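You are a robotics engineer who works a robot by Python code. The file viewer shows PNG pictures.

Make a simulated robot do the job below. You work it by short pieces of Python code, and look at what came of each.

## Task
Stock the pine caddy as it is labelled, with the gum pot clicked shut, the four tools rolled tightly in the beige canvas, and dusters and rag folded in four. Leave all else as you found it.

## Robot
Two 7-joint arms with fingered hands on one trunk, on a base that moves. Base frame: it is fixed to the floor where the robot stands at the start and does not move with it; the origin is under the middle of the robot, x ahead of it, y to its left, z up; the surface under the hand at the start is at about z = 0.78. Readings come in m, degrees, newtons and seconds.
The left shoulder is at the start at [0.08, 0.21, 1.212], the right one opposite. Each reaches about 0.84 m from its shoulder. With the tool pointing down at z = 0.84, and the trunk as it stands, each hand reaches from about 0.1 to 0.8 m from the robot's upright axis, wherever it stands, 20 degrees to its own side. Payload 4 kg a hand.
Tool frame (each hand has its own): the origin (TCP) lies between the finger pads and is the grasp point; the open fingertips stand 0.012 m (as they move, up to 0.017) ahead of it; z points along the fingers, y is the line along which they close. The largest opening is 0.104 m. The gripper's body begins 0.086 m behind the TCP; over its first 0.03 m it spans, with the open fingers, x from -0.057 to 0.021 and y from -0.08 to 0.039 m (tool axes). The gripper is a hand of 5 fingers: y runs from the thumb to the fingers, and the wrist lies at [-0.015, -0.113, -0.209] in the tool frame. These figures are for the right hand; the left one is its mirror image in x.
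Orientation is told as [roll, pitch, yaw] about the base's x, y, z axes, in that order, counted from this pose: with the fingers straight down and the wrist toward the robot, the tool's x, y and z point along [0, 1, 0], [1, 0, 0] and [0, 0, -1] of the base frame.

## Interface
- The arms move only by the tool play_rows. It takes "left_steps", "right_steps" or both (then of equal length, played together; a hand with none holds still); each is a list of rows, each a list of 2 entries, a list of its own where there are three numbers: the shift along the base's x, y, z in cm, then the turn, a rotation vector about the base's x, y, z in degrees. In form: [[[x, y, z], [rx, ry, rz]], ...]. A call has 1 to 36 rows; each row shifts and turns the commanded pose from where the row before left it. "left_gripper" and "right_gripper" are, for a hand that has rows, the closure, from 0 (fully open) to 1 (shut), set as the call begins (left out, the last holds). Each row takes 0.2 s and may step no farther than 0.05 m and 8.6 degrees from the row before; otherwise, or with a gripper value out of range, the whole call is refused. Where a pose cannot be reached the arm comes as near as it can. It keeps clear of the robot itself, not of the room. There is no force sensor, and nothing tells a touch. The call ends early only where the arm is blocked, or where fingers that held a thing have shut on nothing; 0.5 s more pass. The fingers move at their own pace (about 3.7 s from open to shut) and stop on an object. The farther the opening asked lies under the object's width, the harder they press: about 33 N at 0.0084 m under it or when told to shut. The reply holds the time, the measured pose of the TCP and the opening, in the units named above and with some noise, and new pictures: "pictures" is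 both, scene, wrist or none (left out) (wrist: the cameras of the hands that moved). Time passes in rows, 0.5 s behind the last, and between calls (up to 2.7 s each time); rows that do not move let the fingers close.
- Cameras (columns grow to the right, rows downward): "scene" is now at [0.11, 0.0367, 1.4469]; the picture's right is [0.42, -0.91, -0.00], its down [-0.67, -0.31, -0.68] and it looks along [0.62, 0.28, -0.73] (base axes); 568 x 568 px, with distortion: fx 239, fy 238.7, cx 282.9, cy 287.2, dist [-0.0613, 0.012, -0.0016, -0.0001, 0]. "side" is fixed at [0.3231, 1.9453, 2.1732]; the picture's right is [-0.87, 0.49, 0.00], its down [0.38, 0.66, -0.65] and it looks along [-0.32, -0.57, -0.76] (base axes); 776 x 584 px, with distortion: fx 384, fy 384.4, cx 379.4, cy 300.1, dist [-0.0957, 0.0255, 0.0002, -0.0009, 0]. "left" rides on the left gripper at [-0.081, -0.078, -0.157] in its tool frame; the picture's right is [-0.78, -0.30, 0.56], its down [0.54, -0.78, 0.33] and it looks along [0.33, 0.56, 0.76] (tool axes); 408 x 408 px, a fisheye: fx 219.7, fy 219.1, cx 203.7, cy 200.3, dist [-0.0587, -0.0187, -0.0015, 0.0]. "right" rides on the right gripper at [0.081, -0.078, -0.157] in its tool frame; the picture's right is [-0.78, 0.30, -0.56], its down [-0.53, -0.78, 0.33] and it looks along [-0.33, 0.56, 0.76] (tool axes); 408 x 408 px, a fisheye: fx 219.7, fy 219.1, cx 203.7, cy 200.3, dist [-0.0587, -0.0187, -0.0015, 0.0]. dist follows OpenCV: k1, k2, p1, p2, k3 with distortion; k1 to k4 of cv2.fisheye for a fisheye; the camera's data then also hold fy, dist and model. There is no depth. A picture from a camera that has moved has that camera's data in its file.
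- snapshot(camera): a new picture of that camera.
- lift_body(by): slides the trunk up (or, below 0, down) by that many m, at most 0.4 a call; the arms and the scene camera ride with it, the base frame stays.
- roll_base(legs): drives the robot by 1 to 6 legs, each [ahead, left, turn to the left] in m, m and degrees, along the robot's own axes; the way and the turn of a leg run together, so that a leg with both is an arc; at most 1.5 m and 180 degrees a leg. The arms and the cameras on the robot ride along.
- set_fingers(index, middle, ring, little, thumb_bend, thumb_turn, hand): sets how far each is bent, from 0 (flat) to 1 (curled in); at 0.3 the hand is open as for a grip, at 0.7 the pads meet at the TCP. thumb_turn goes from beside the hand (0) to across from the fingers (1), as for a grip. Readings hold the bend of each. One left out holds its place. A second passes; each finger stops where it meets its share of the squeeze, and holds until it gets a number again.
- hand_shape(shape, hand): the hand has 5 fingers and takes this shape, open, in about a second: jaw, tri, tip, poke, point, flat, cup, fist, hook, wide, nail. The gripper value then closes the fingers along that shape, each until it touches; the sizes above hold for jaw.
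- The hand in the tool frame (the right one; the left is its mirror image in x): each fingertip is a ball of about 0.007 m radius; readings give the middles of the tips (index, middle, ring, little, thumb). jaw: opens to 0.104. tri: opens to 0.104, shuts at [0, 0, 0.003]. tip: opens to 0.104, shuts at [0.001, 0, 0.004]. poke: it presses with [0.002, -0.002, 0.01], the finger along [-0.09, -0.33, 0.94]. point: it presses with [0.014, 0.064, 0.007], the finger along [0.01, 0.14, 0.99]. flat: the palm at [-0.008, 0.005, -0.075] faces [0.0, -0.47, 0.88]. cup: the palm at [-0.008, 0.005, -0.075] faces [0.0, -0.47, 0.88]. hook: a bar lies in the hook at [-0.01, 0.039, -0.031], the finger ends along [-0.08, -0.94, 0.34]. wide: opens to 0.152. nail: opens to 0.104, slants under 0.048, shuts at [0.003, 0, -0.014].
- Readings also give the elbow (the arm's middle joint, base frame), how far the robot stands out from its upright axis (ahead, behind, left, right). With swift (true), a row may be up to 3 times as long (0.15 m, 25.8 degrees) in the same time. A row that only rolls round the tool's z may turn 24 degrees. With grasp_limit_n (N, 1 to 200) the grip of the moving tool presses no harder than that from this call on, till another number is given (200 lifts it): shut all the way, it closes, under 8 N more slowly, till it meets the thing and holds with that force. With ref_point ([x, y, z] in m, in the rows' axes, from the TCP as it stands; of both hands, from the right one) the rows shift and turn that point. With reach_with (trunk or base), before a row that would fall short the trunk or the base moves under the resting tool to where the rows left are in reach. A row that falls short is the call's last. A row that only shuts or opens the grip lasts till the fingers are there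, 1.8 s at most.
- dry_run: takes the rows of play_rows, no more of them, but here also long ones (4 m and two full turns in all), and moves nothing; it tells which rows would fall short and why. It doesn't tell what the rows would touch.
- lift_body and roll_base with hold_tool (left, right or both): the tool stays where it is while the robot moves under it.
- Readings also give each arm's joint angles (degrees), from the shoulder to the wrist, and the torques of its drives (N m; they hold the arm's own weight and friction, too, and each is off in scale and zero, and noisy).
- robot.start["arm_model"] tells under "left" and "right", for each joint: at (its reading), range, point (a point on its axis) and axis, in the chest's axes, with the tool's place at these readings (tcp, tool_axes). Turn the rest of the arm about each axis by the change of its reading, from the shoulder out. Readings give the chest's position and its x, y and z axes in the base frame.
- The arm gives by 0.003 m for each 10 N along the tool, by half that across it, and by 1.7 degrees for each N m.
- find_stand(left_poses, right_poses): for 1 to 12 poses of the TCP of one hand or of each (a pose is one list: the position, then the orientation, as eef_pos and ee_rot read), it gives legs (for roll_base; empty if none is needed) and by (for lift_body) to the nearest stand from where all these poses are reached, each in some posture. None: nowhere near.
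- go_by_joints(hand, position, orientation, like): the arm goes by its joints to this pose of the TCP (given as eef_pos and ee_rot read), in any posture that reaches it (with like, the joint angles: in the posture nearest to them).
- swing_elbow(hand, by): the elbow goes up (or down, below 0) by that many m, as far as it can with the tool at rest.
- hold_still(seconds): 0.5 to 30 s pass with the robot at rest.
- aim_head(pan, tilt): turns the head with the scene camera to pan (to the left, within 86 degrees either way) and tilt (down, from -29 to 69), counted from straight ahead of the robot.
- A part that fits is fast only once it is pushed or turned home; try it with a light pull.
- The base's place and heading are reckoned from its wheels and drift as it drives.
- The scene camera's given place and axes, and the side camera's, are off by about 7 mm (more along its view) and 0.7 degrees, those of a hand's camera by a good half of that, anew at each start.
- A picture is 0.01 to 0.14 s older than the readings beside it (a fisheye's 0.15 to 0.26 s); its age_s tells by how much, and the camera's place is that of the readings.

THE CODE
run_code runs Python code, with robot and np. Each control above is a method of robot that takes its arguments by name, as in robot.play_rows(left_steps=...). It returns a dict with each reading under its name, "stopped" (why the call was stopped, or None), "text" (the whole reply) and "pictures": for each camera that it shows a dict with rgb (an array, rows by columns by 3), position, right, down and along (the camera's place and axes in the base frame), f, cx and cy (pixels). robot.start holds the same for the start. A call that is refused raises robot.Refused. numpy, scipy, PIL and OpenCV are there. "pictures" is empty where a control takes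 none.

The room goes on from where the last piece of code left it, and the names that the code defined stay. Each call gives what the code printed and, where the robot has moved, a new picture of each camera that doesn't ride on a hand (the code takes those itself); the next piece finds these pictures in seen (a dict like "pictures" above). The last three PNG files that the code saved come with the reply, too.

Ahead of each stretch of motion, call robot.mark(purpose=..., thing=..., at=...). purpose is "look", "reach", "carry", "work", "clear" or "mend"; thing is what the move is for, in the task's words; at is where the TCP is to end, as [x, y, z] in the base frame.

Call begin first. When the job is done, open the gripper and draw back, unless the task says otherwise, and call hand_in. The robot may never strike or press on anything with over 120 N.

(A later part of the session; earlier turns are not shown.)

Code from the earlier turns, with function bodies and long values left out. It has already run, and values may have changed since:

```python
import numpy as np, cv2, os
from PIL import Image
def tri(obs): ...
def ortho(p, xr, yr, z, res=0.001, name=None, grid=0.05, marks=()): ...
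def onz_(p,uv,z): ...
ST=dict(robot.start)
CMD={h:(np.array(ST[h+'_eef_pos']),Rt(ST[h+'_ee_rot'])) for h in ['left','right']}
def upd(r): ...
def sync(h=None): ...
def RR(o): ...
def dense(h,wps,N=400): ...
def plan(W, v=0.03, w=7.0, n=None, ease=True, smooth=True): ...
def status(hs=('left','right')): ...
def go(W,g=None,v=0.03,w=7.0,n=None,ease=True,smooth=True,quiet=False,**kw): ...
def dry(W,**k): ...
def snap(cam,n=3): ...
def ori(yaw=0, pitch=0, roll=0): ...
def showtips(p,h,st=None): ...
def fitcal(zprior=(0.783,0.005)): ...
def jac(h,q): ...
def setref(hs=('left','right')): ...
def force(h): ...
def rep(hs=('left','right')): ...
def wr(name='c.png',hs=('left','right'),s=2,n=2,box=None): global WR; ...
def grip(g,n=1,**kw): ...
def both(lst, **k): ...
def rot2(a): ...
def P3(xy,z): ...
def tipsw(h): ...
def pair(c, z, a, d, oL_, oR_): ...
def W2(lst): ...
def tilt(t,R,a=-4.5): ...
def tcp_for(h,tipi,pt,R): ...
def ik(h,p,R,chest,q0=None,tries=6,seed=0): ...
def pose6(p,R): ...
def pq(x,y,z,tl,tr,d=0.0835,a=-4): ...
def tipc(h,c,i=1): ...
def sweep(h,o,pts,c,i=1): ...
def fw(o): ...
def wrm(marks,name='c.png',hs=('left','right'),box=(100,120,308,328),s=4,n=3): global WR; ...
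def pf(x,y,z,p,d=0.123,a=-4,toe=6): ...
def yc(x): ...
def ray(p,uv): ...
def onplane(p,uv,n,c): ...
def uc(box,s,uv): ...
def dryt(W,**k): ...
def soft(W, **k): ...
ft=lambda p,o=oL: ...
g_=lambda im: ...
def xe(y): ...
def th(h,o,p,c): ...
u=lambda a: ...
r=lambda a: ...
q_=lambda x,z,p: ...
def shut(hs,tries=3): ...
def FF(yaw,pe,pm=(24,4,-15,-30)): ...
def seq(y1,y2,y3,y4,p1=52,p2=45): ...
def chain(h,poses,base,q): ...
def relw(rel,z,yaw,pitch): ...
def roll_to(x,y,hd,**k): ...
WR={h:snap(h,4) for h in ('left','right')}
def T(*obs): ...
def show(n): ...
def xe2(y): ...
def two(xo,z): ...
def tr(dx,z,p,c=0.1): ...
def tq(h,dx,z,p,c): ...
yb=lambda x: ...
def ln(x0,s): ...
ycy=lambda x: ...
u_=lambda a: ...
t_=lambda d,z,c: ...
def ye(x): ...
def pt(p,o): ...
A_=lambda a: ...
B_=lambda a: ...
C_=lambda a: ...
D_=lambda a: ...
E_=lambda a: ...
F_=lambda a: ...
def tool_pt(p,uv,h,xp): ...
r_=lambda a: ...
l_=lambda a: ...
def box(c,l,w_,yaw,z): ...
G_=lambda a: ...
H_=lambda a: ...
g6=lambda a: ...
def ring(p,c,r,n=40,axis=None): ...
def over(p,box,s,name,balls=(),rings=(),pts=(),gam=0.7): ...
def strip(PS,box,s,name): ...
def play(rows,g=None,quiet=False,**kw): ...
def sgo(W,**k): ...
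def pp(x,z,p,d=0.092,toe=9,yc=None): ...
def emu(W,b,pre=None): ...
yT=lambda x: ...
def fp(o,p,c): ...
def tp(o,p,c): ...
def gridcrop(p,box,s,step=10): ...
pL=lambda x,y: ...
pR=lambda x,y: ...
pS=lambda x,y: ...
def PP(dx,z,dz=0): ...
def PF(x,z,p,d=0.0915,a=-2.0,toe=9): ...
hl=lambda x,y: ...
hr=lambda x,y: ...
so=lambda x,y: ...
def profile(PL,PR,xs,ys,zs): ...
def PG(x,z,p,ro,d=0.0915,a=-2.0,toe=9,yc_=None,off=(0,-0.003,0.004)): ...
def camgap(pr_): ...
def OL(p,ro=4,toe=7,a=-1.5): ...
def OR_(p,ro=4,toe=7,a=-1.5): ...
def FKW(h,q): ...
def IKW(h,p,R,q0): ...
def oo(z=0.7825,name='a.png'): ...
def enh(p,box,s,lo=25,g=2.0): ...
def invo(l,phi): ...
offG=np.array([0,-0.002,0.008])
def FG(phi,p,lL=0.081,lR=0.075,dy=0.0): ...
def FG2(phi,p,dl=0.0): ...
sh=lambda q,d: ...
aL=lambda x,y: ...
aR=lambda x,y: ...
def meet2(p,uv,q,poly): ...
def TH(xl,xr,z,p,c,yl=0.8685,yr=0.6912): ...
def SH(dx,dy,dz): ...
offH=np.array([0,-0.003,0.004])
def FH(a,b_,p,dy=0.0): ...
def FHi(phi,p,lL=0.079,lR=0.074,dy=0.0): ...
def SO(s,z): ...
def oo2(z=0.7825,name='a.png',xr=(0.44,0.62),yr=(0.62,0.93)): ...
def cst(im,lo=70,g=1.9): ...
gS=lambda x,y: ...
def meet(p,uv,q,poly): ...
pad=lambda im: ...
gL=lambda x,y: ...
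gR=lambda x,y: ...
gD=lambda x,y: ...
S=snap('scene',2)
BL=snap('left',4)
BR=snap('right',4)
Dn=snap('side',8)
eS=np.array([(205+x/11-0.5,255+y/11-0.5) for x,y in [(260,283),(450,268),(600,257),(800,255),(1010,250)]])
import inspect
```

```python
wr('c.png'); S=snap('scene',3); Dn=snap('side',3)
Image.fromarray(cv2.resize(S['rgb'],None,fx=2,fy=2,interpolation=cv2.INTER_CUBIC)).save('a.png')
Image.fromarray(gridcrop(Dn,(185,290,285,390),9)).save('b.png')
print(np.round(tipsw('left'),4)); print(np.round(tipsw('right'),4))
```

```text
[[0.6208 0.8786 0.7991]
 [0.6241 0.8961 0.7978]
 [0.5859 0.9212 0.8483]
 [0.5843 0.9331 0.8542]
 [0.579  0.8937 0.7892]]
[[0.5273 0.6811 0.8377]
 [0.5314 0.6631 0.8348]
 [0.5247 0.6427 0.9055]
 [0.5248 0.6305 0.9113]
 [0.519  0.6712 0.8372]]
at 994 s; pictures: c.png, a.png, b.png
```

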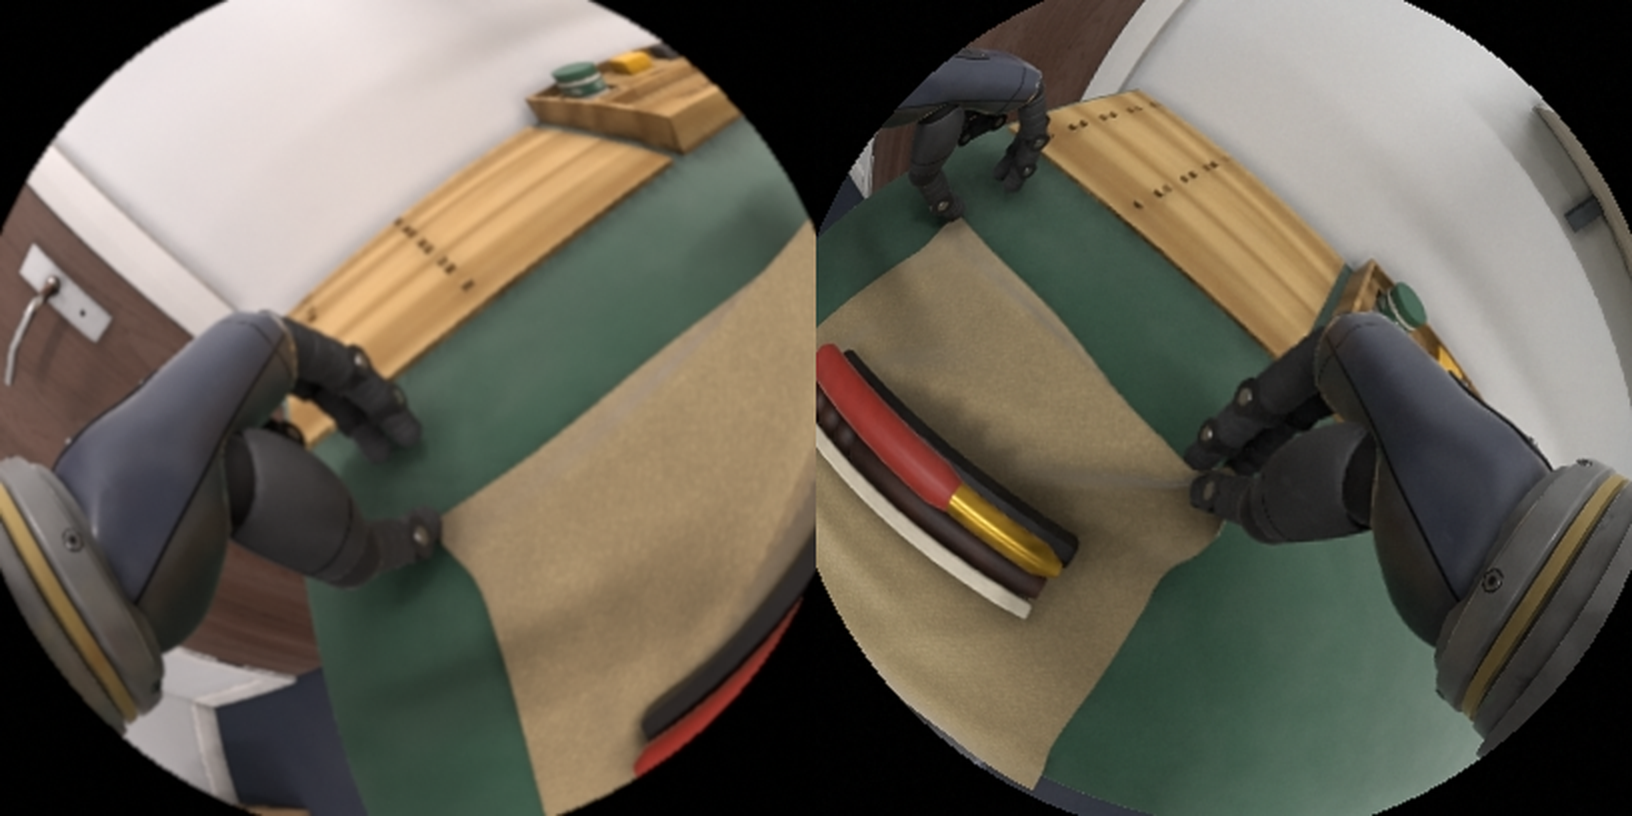

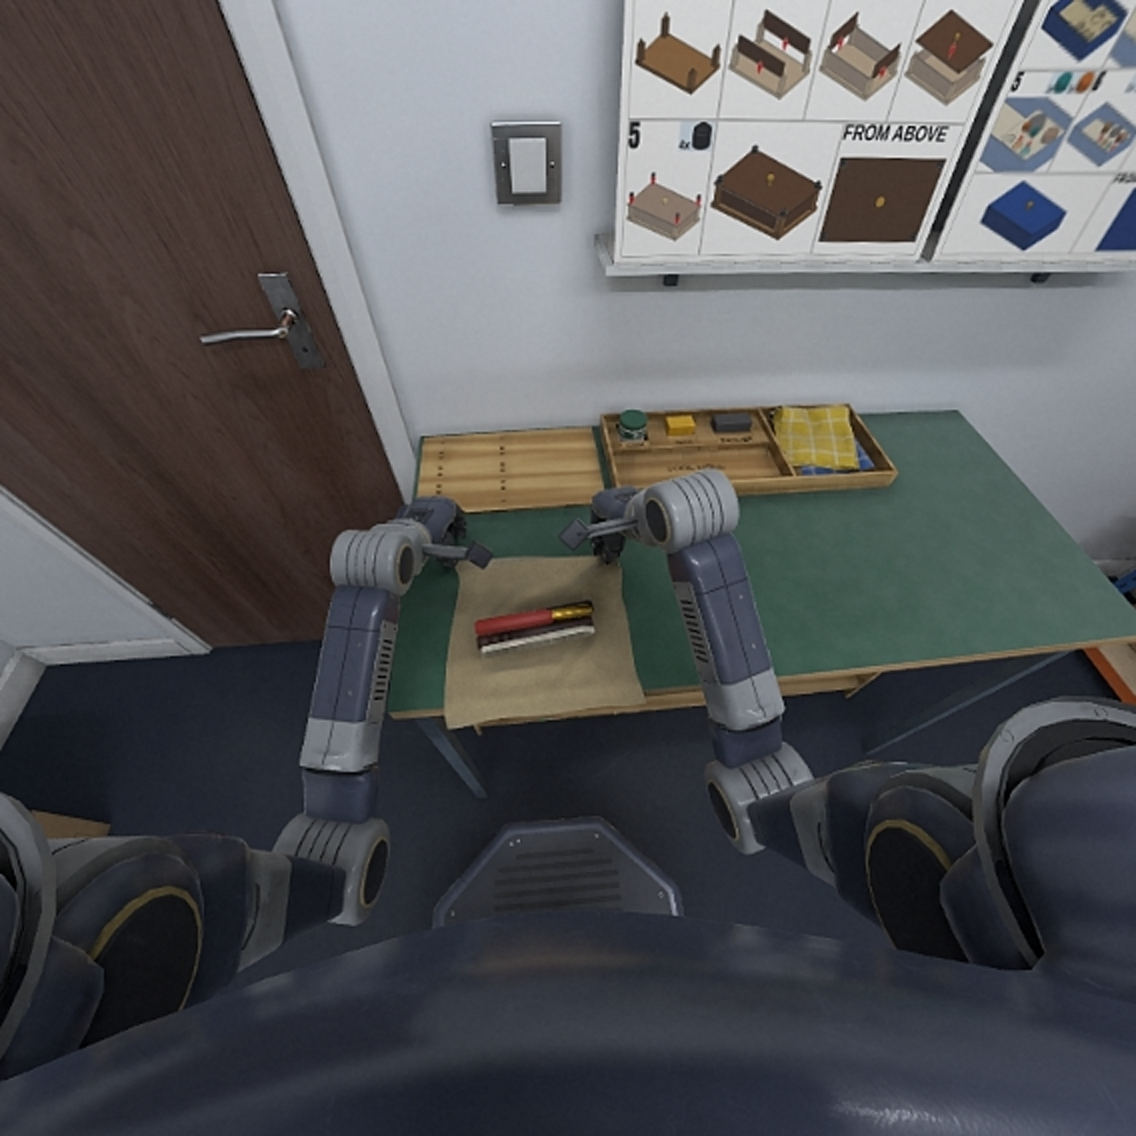

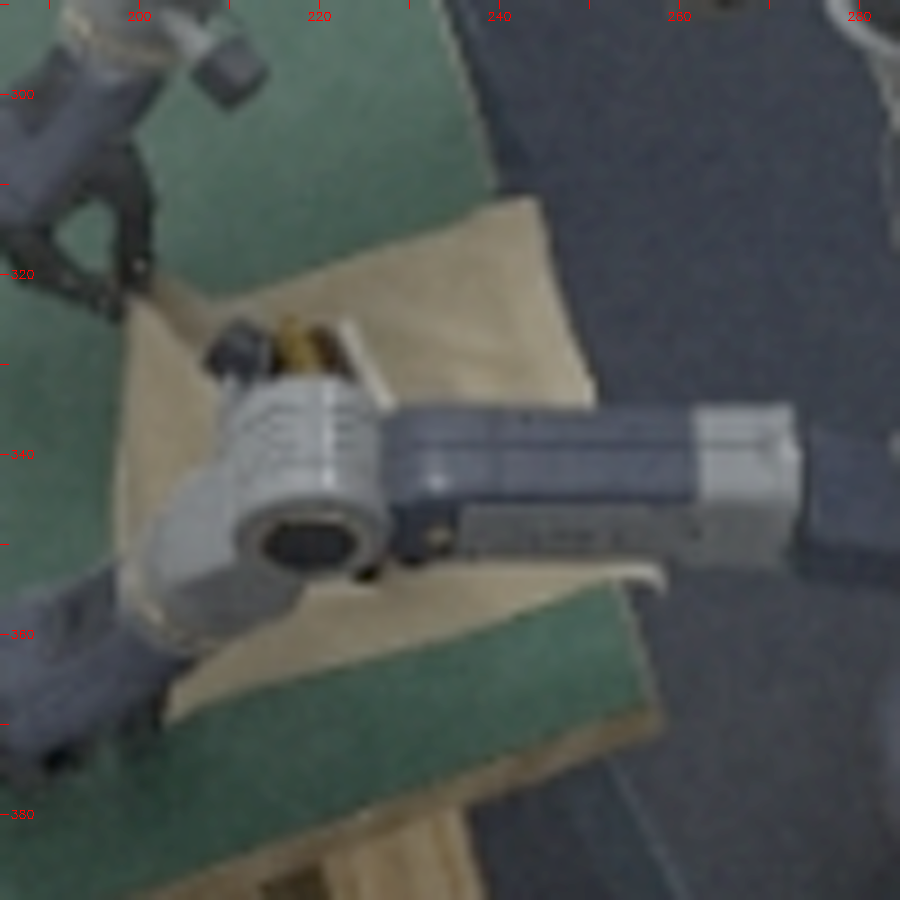

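```python
am=robot.start['arm_model']
try:
    print([j['range'] for j in am['left']['joints']])
except Exception as e:
    print({k:(v if k!='joints' else '...') for k,v in am['left'].items()})
print(CMD['left'][0],CMD['right'][0])
oA=ori(-8,-12,-2)
Wl={'left':[(np.array([0.598,0.889,0.812]),ori(-10,10,-2)),(np.array([0.575,0.868,0.835]),oA)]}
print(dryt(Wl)); print(camgap(((np.array([0.575,0.868,0.835]),oA),CMD['right'])), camgap(((np.array([0.555,0.86,0.80]),oA),CMD['right'])))
print(dryt({'left':Wl['left']+[(np.array([0.555,0.86,0.80]),oA)]}))
print(offG,offH)
Image.fromarray(np.hstack([enh(WR['left'],(180,100,408,330),4,40,1.6),enh(WR['right'],(20,80,248,310),4,40,1.6)])).save('a.png')
```

```text
{'at': [-15.47, -17.46, 74.84, 138.72, 47.5, -101.66, -31.37], 'range': [[-107.0, 107.0], [-66.0, 124.0], [-147.0, 147.0], [2.0, 147.0], [-164.0, 164.0], [-115.0, 115.0], [-172.0, 172.0]], 'point': [[0.0777, 0.2091, 0.0704], [0.0778, 0.2091, 0.0004], [0.0519, 0.2164, -0.0855], [-0.0184, 0.2161, -0.2844], [0.0302, 0.2509, -0.2067], [0.1413, 0.3548, -0.0707], [0.1835, 0.355, -0.1266]], 'axis': [[-0.0018, -0.0007, 1.0], [-0.2668, -0.9638, -0.0012], [0.2875, -0.0807, 0.9544], [0.8181, -0.4975, -0.2885], [-0.5446, -0.5092, -0.6664], [0.4166, -0.8539, 0.3119], [-0.6028, -0.0026, 0.7979]], 'slides': [False, False, False, False, False, False, False], 'tcp': [0.2551, 0.3404, -0.2798], 'tool_axes': [[-0.0015, 1.0, 0.0022], [1.0, 0.0015, 0.0012], [0.0012, 0.0022, -1.0]]}
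[0.60038341 0.89351217 0.79504591] [0.527 0.67  0.842]
every row is in reach
0.1123 0.0952
every row is in reach
[ 0.    -0.002  0.008] [ 0.    -0.003  0.004]
at 994 s; pictures: scene, side, a.png
```

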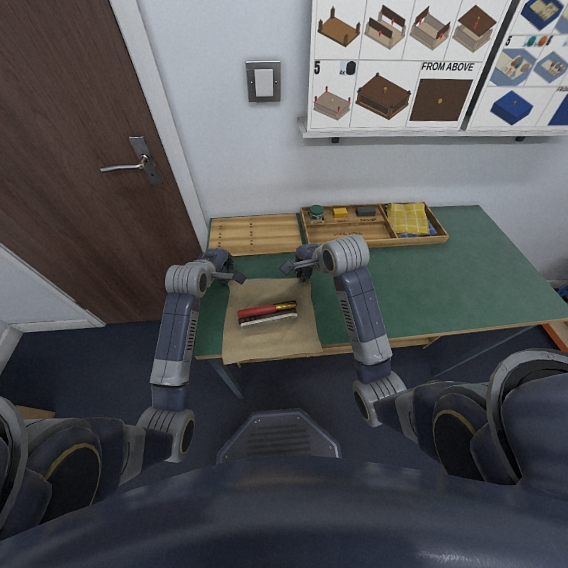

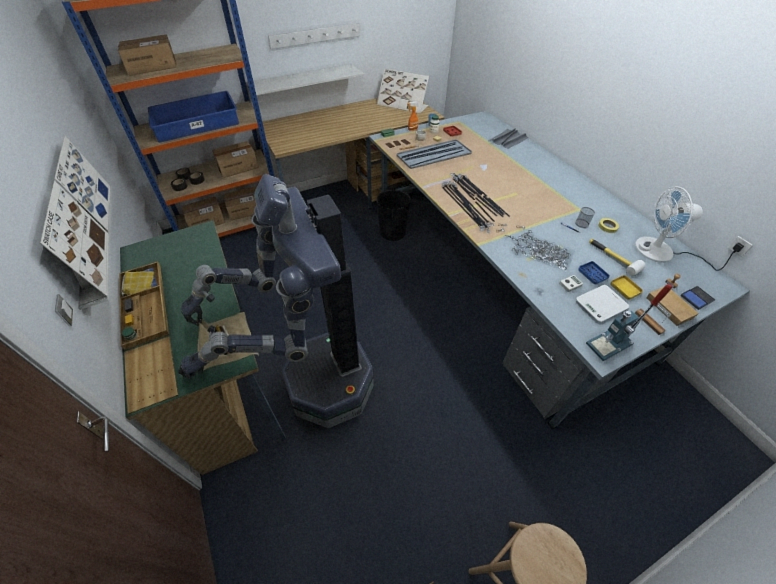

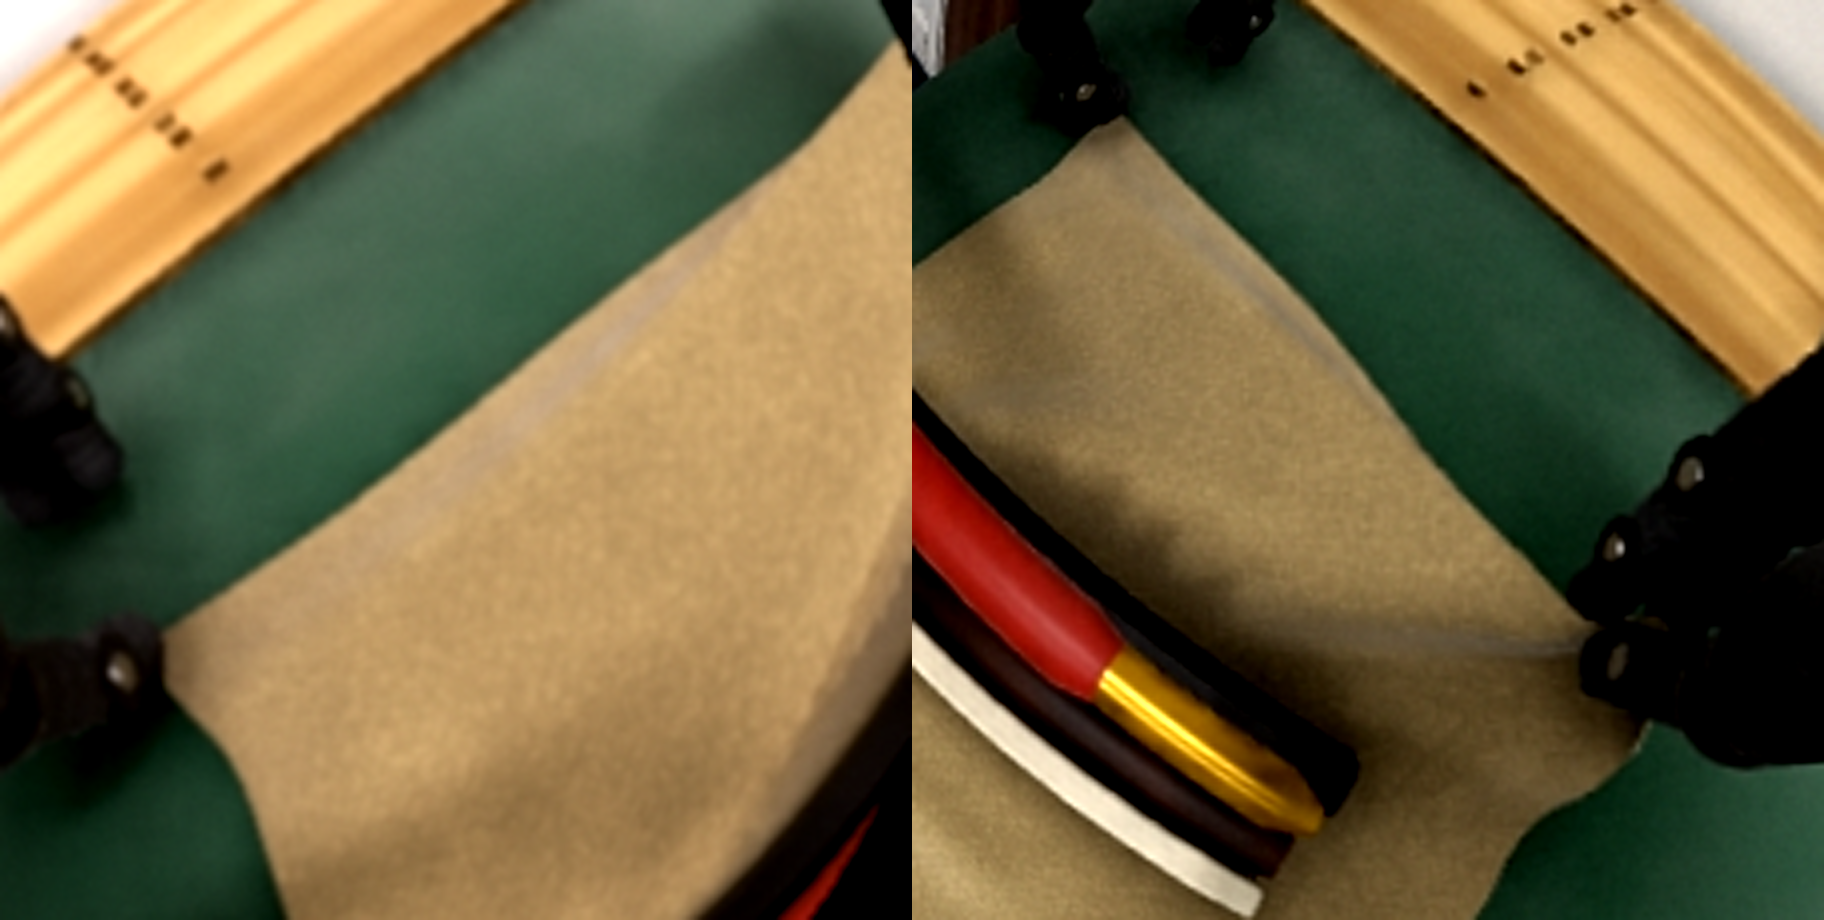

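```python
robot.mark(purpose='reach',thing='beige canvas, far edge (left hand)',at=[0.56,0.862,0.802])
go({'left':[(CMD['left'][0]+np.array([0,0,0.009]),CMD['left'][1])]},n=2,ease=False,quiet=True)
go({'left':[(np.array([0.594,0.886,0.818]),ori(-10,8,-2)),(np.array([0.572,0.866,0.835]),oA)]},g={'left':0.6},v=0.012,w=5)
wr('c.png'); S=snap('scene',3); Dn=snap('side',3)
Image.fromarray(gridcrop(Dn,(180,290,280,390),9)).save('b.png')
print(np.round(tipsw('left'),4))
```

```text
left pos [0.5726, 0.8658, 0.8351] rot [-2.1, 12.0, -7.9] gap 0.0403 err mm [ 0.6 -0.2  0.1] q [-6.3, 36.2, -8.7, 87.2, 2.6, -98.0, 11.6] tq [-0.23, 11.65, 0.78, 5.28, -0.1, 0.63, 0.0]
[[0.5965 0.8538 0.8258]
 [0.6005 0.8709 0.8244]
 [0.5809 0.8917 0.8895]
 [0.5818 0.9031 0.8963]
 [0.544  0.8693 0.8381]]
at 996 s; pictures: scene, side, c.png, b.png
```

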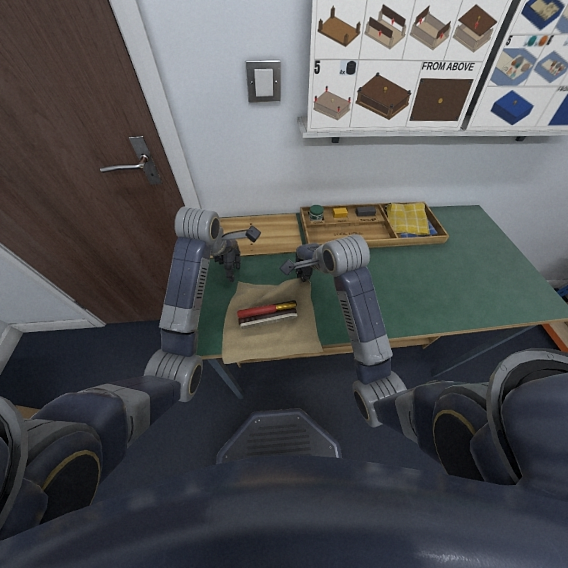

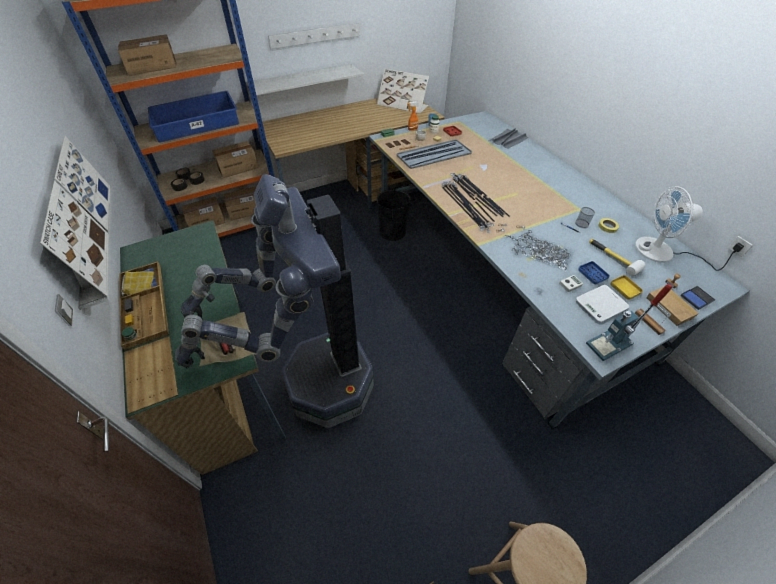

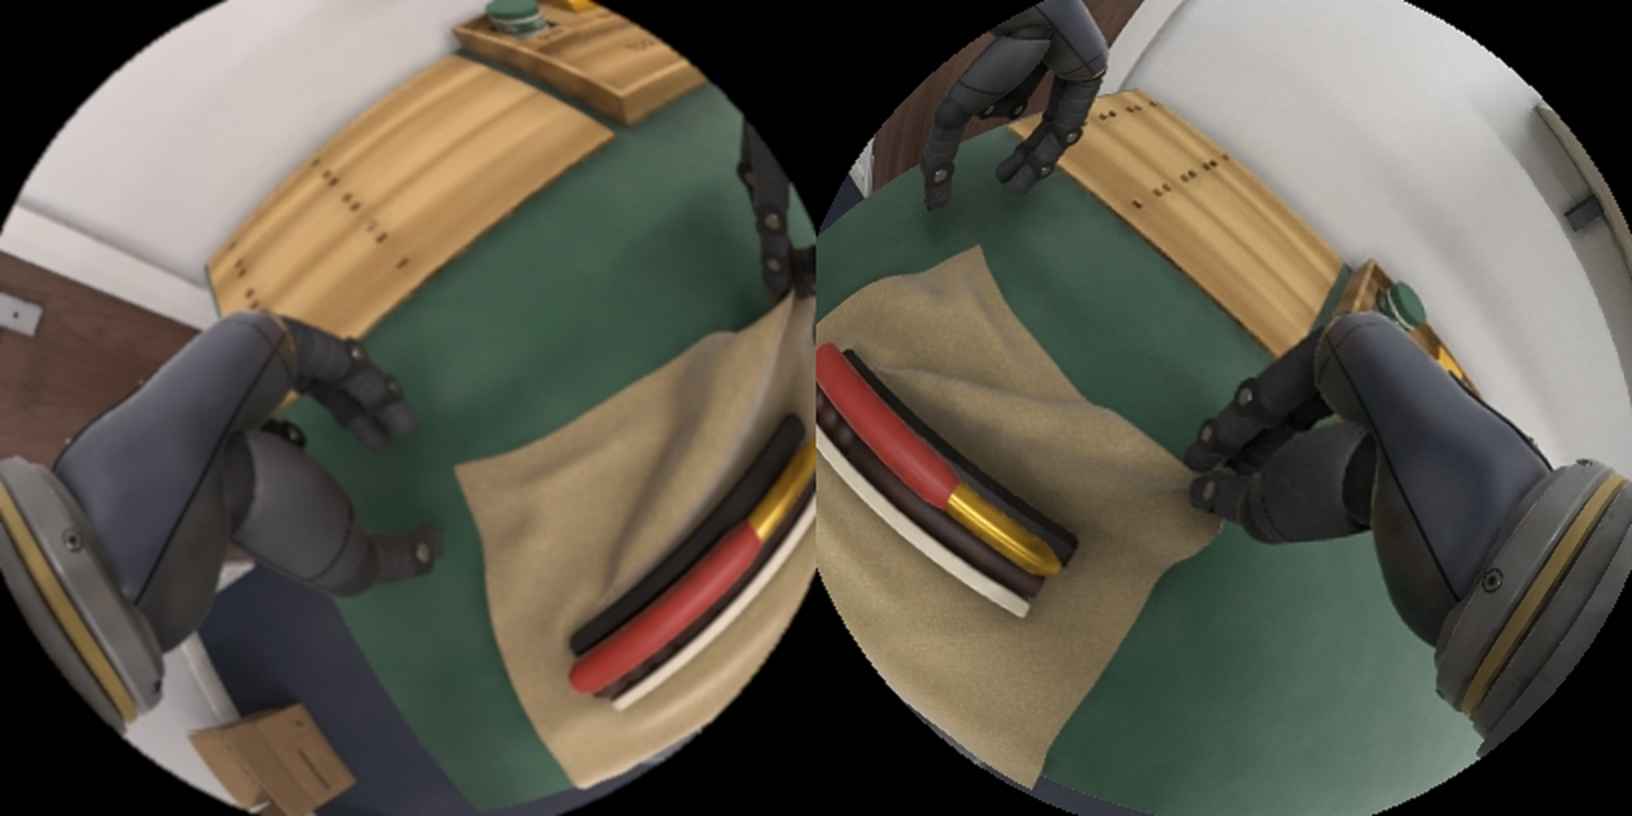

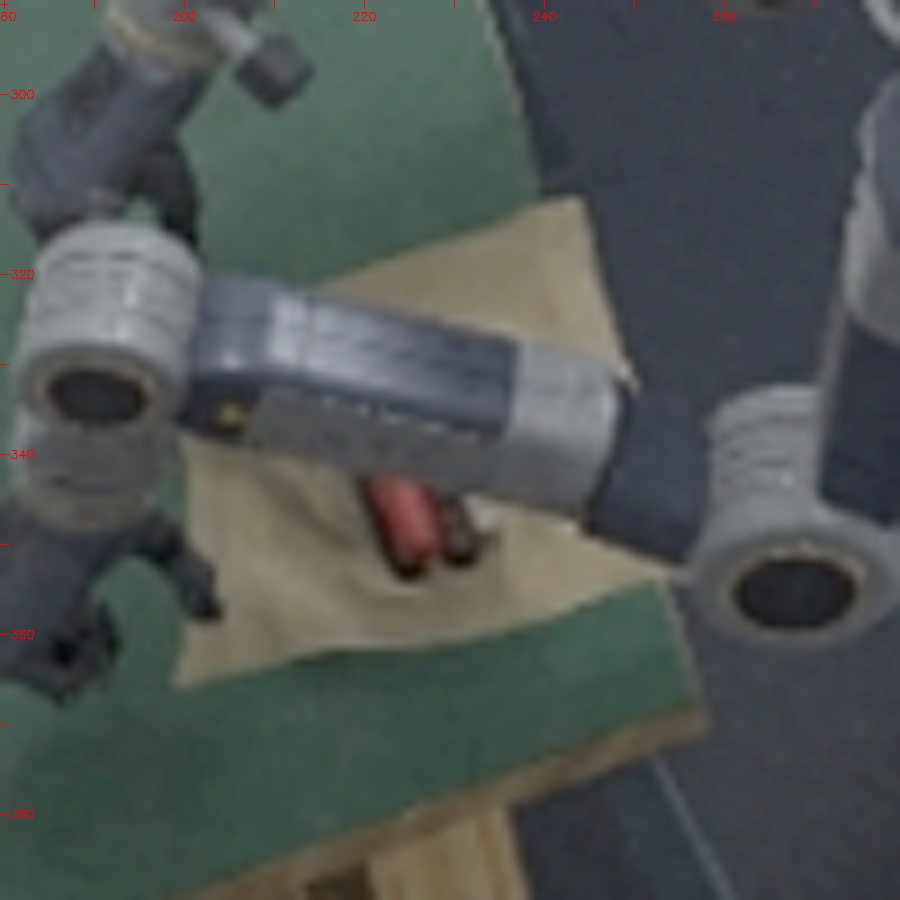

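```python
L_,R_=WR['left'],WR['right']
print('corner',tri([(L_,hl(455,465)),(R_,hr(979,244))]))
print('corner+side',tri([(L_,hl(455,465)),(R_,hr(979,244)),(Dn,(180+176/9-0.5,290+688/9-0.5))]))
Image.fromarray(np.hstack([gridcrop(L_,(215,130,408,330),5),gridcrop(R_,(20,100,213,300),5)])).save('a.png')
oo2(0.785,'b.png')
```

```text
corner (array([0.5772, 0.8595, 0.7831]), [array([-0.4,  1.4]), array([1.1, 0.2])])
corner+side (array([0.5805, 0.8567, 0.7891]), [array([-2.1, -3. ]), array([ 4.8, -3. ]), array([ 2.8, -0.1])])
at 996 s; pictures: a.png, b.png
```

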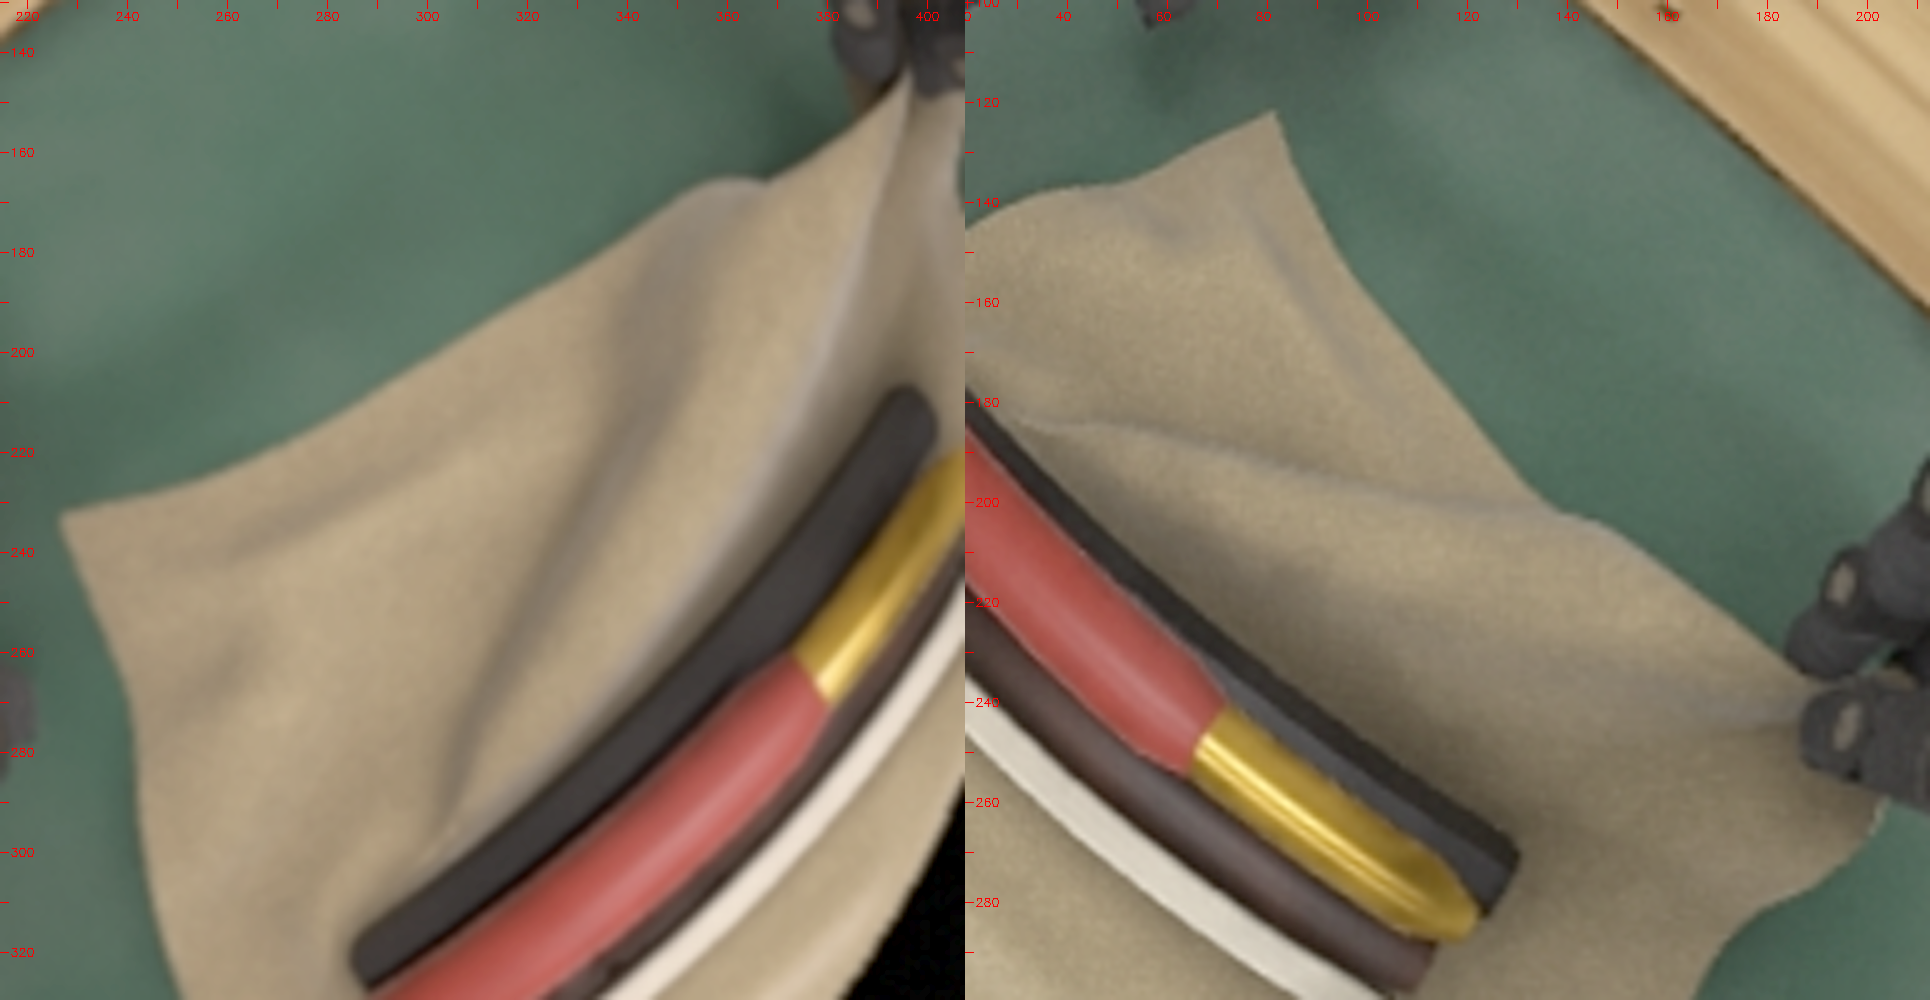

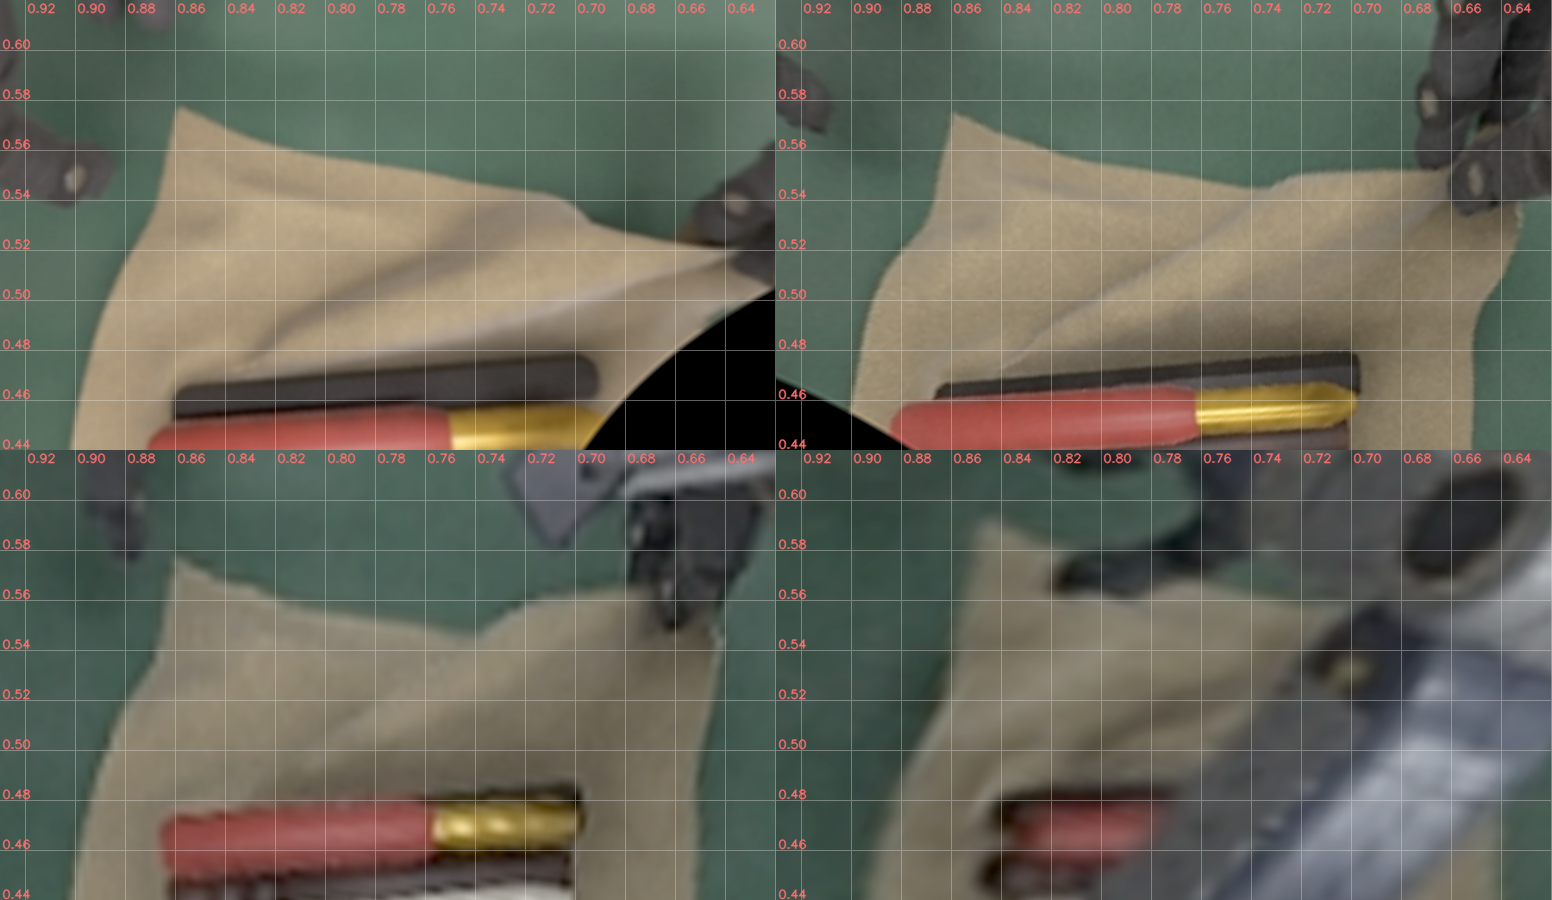

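```python
print(ST['left_fingertips'])
cor=np.array([0.5772,0.8595]); yawD=25.0; u=np.array([np.cos(np.radians(yawD)),np.sin(np.radians(yawD))])
oD=ori(yawD,1.5,0)
pD=np.r_[cor-u*0.0295,0.803]
print(pD,camgap(((pD,oD),CMD['right'])))
Wl={'left':[(np.array([0.562,0.856,0.822]),ori(10,-4,-1)),(pD,oD)]}
print(dryt(Wl))
robot.mark(purpose='reach',thing='beige canvas, far-left corner',at=[float(pD[0]),float(pD[1]),0.79])
sgo(Wl,g={'left':0.74},v=0.012,w=6)
wr('c.png'); print(np.round(tipsw('left'),4)); setref(('left',))
T=tipsw('left')
im=ortho(WR['left'],(0.48,0.62),(0.78,0.92),0.784,0.0002,grid=0.02,marks=[T[0],T[1],T[4]]); im2=ortho(WR['right'],(0.48,0.62),(0.78,0.92),0.784,0.0002,grid=0.02,marks=[T[0],T[1],T[4]])
Image.fromarray(np.hstack([im,im2])).save('a.png')
```

```text
[[-0.0085, 0.0267, 0.0041], [0.0091, 0.0286, 0.0045], [0.0248, -0.0067, -0.0551], [0.036, -0.0088, -0.0621], [-0.0004, -0.0288, 0.0031]]
[0.55046392 0.84703276 0.803     ] 0.0881
every row is in reach
left pos [0.5517, 0.847, 0.8033] rot [-0.2, -1.5, 25.1] gap 0.0263 err mm [ 1.2 -0.   0.3] q [-17.9, 26.0, -14.0, 91.3, -26.6, -94.7, 52.7] tq [-0.14, 10.36, 0.63, 5.14, -0.51, 0.48, -0.07]
[[0.5745 0.8485 0.7997]
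 [0.5665 0.8637 0.7995]
 [0.5333 0.8666 0.8578]
 [0.5282 0.8757 0.8639]
 [0.533  0.8376 0.8002]]
at 998 s; pictures: scene, side, c.png, a.png
```

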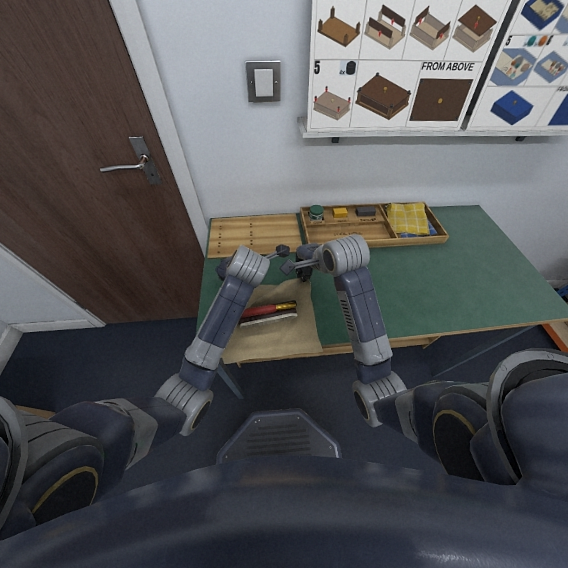

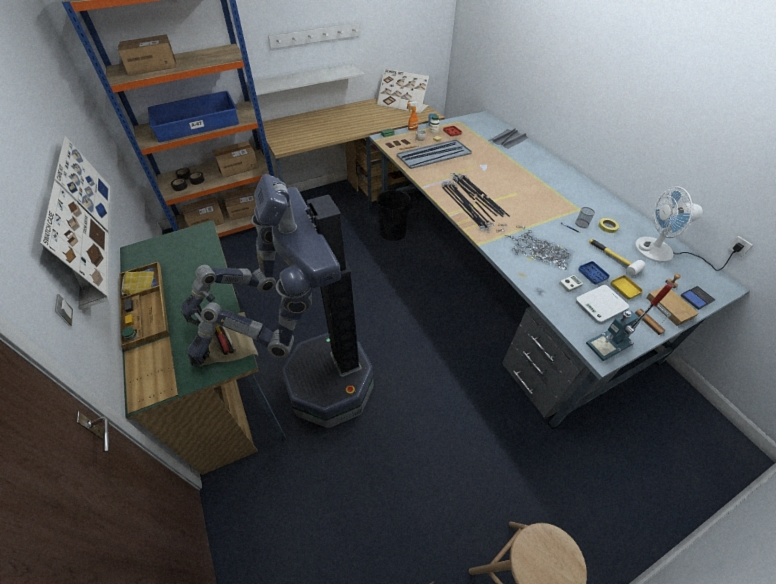

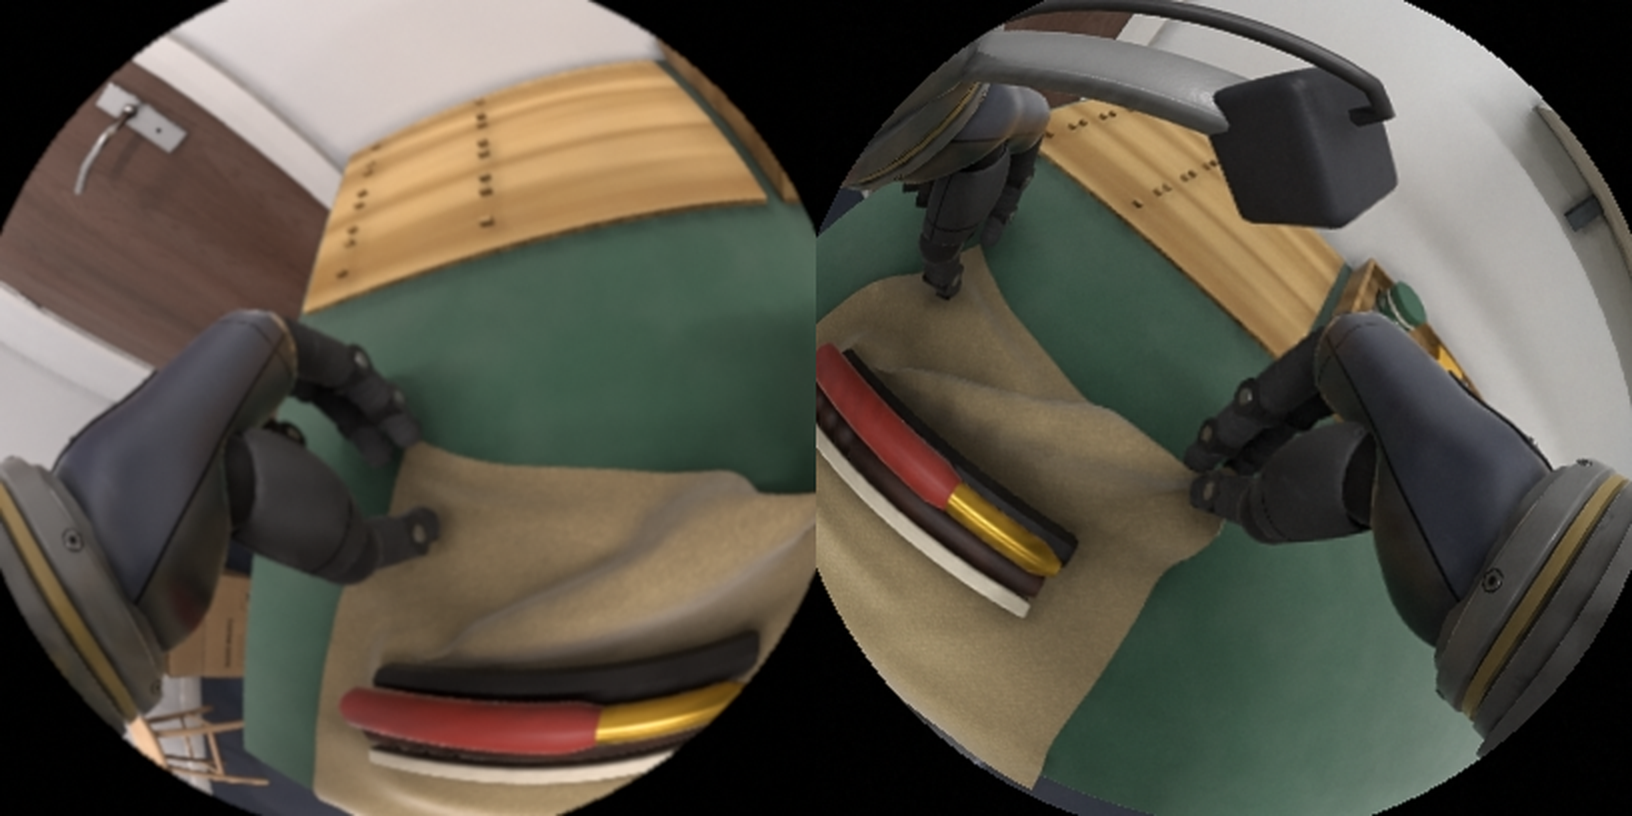

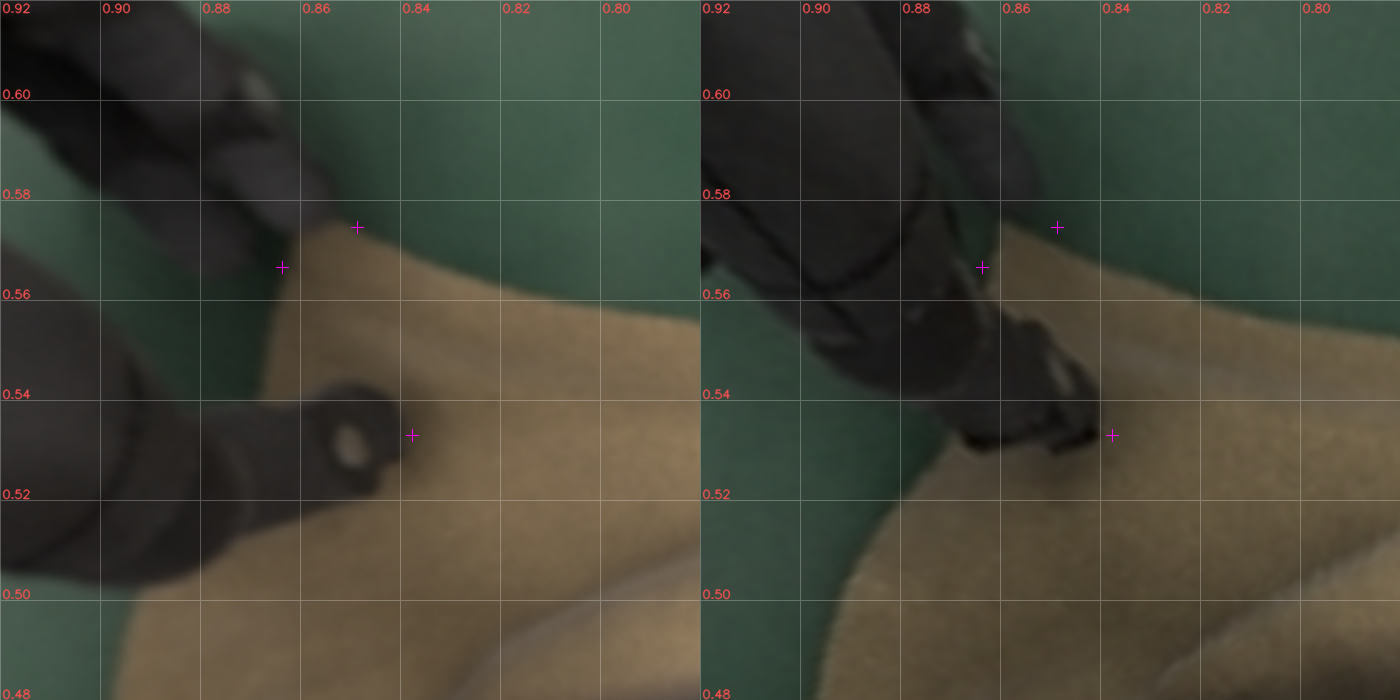

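```python
p1=np.r_[pD[:2]-u*0.005+np.array([0,-0.0008]),0.7898]
go({'left':[(np.r_[p1[:2],0.797],oD),(p1,oD)]},n=4,quiet=True); rep(('left',))
print(np.round(tipsw('left'),4))
```

```text
l cmd z 0.7898 err [ 0.3 -0.5  3.1] F [-2.  -0.2  7.7] gap 0.0266 tipz [  4.2   4.3 -54.8 -60.9   2.6] tipy [ 21.2  20.4  -6.9  -7.5 -21. ]
[[0.569  0.8451 0.7893]
 [0.5611 0.8602 0.7891]
 [0.5278 0.8633 0.8474]
 [0.5228 0.8723 0.8535]
 [0.5275 0.8342 0.7898]]
at 999 s; pictures: scene, side
```

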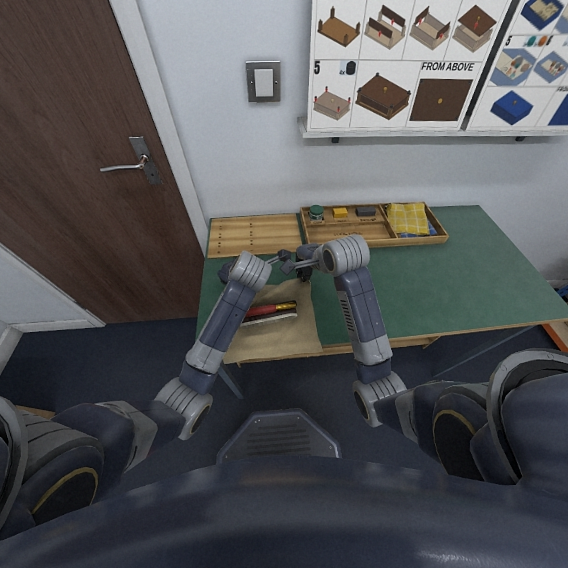

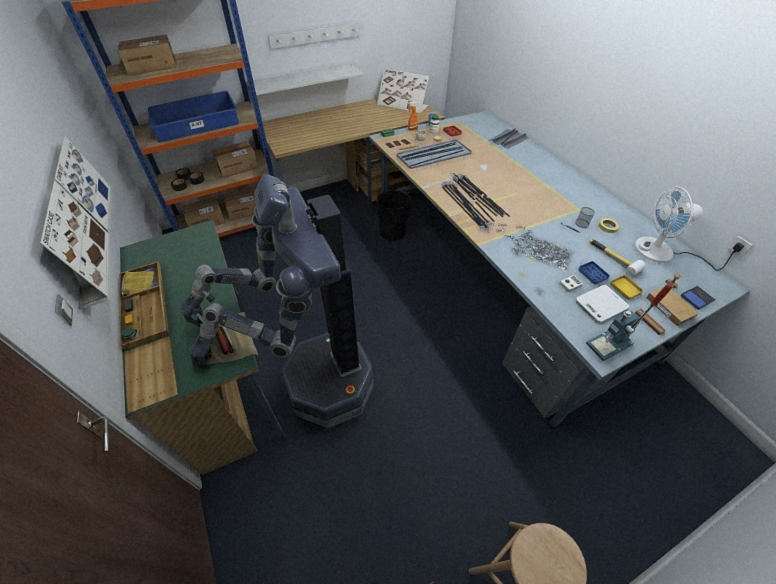

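```python
robot.mark(purpose='work',thing='beige canvas, far-left corner',at=[0.538,0.84,0.79])
p2=np.r_[p1[:2]-u*0.008,0.7902]
soft({'left':[(p2,oD)]},g={'left':1.0},n=6,ease=False,quiet=True,grasp_limit_n=14)
shut(('left',)); rep(('left',))
wr('c.png')
Image.fromarray(np.hstack([enh(WR['left'],(130,170,290,330),6,15,2.2),enh(WR['right'],(0,80,160,240),6,15,2.2)])).save('a.png')
```

```text
tip gap [0.0052]
l cmd z 0.7902 err [ 0.3 -0.4  1.4] F [-1.4  0.2  3. ] gap 0.0 tipz [  2.2   2.5 -64.  -68.8   2.2] tipy [-2.6 -3.8 -7.7 -7.1 -8.4]
at 1002 s; pictures: scene, side, c.png, a.png
```

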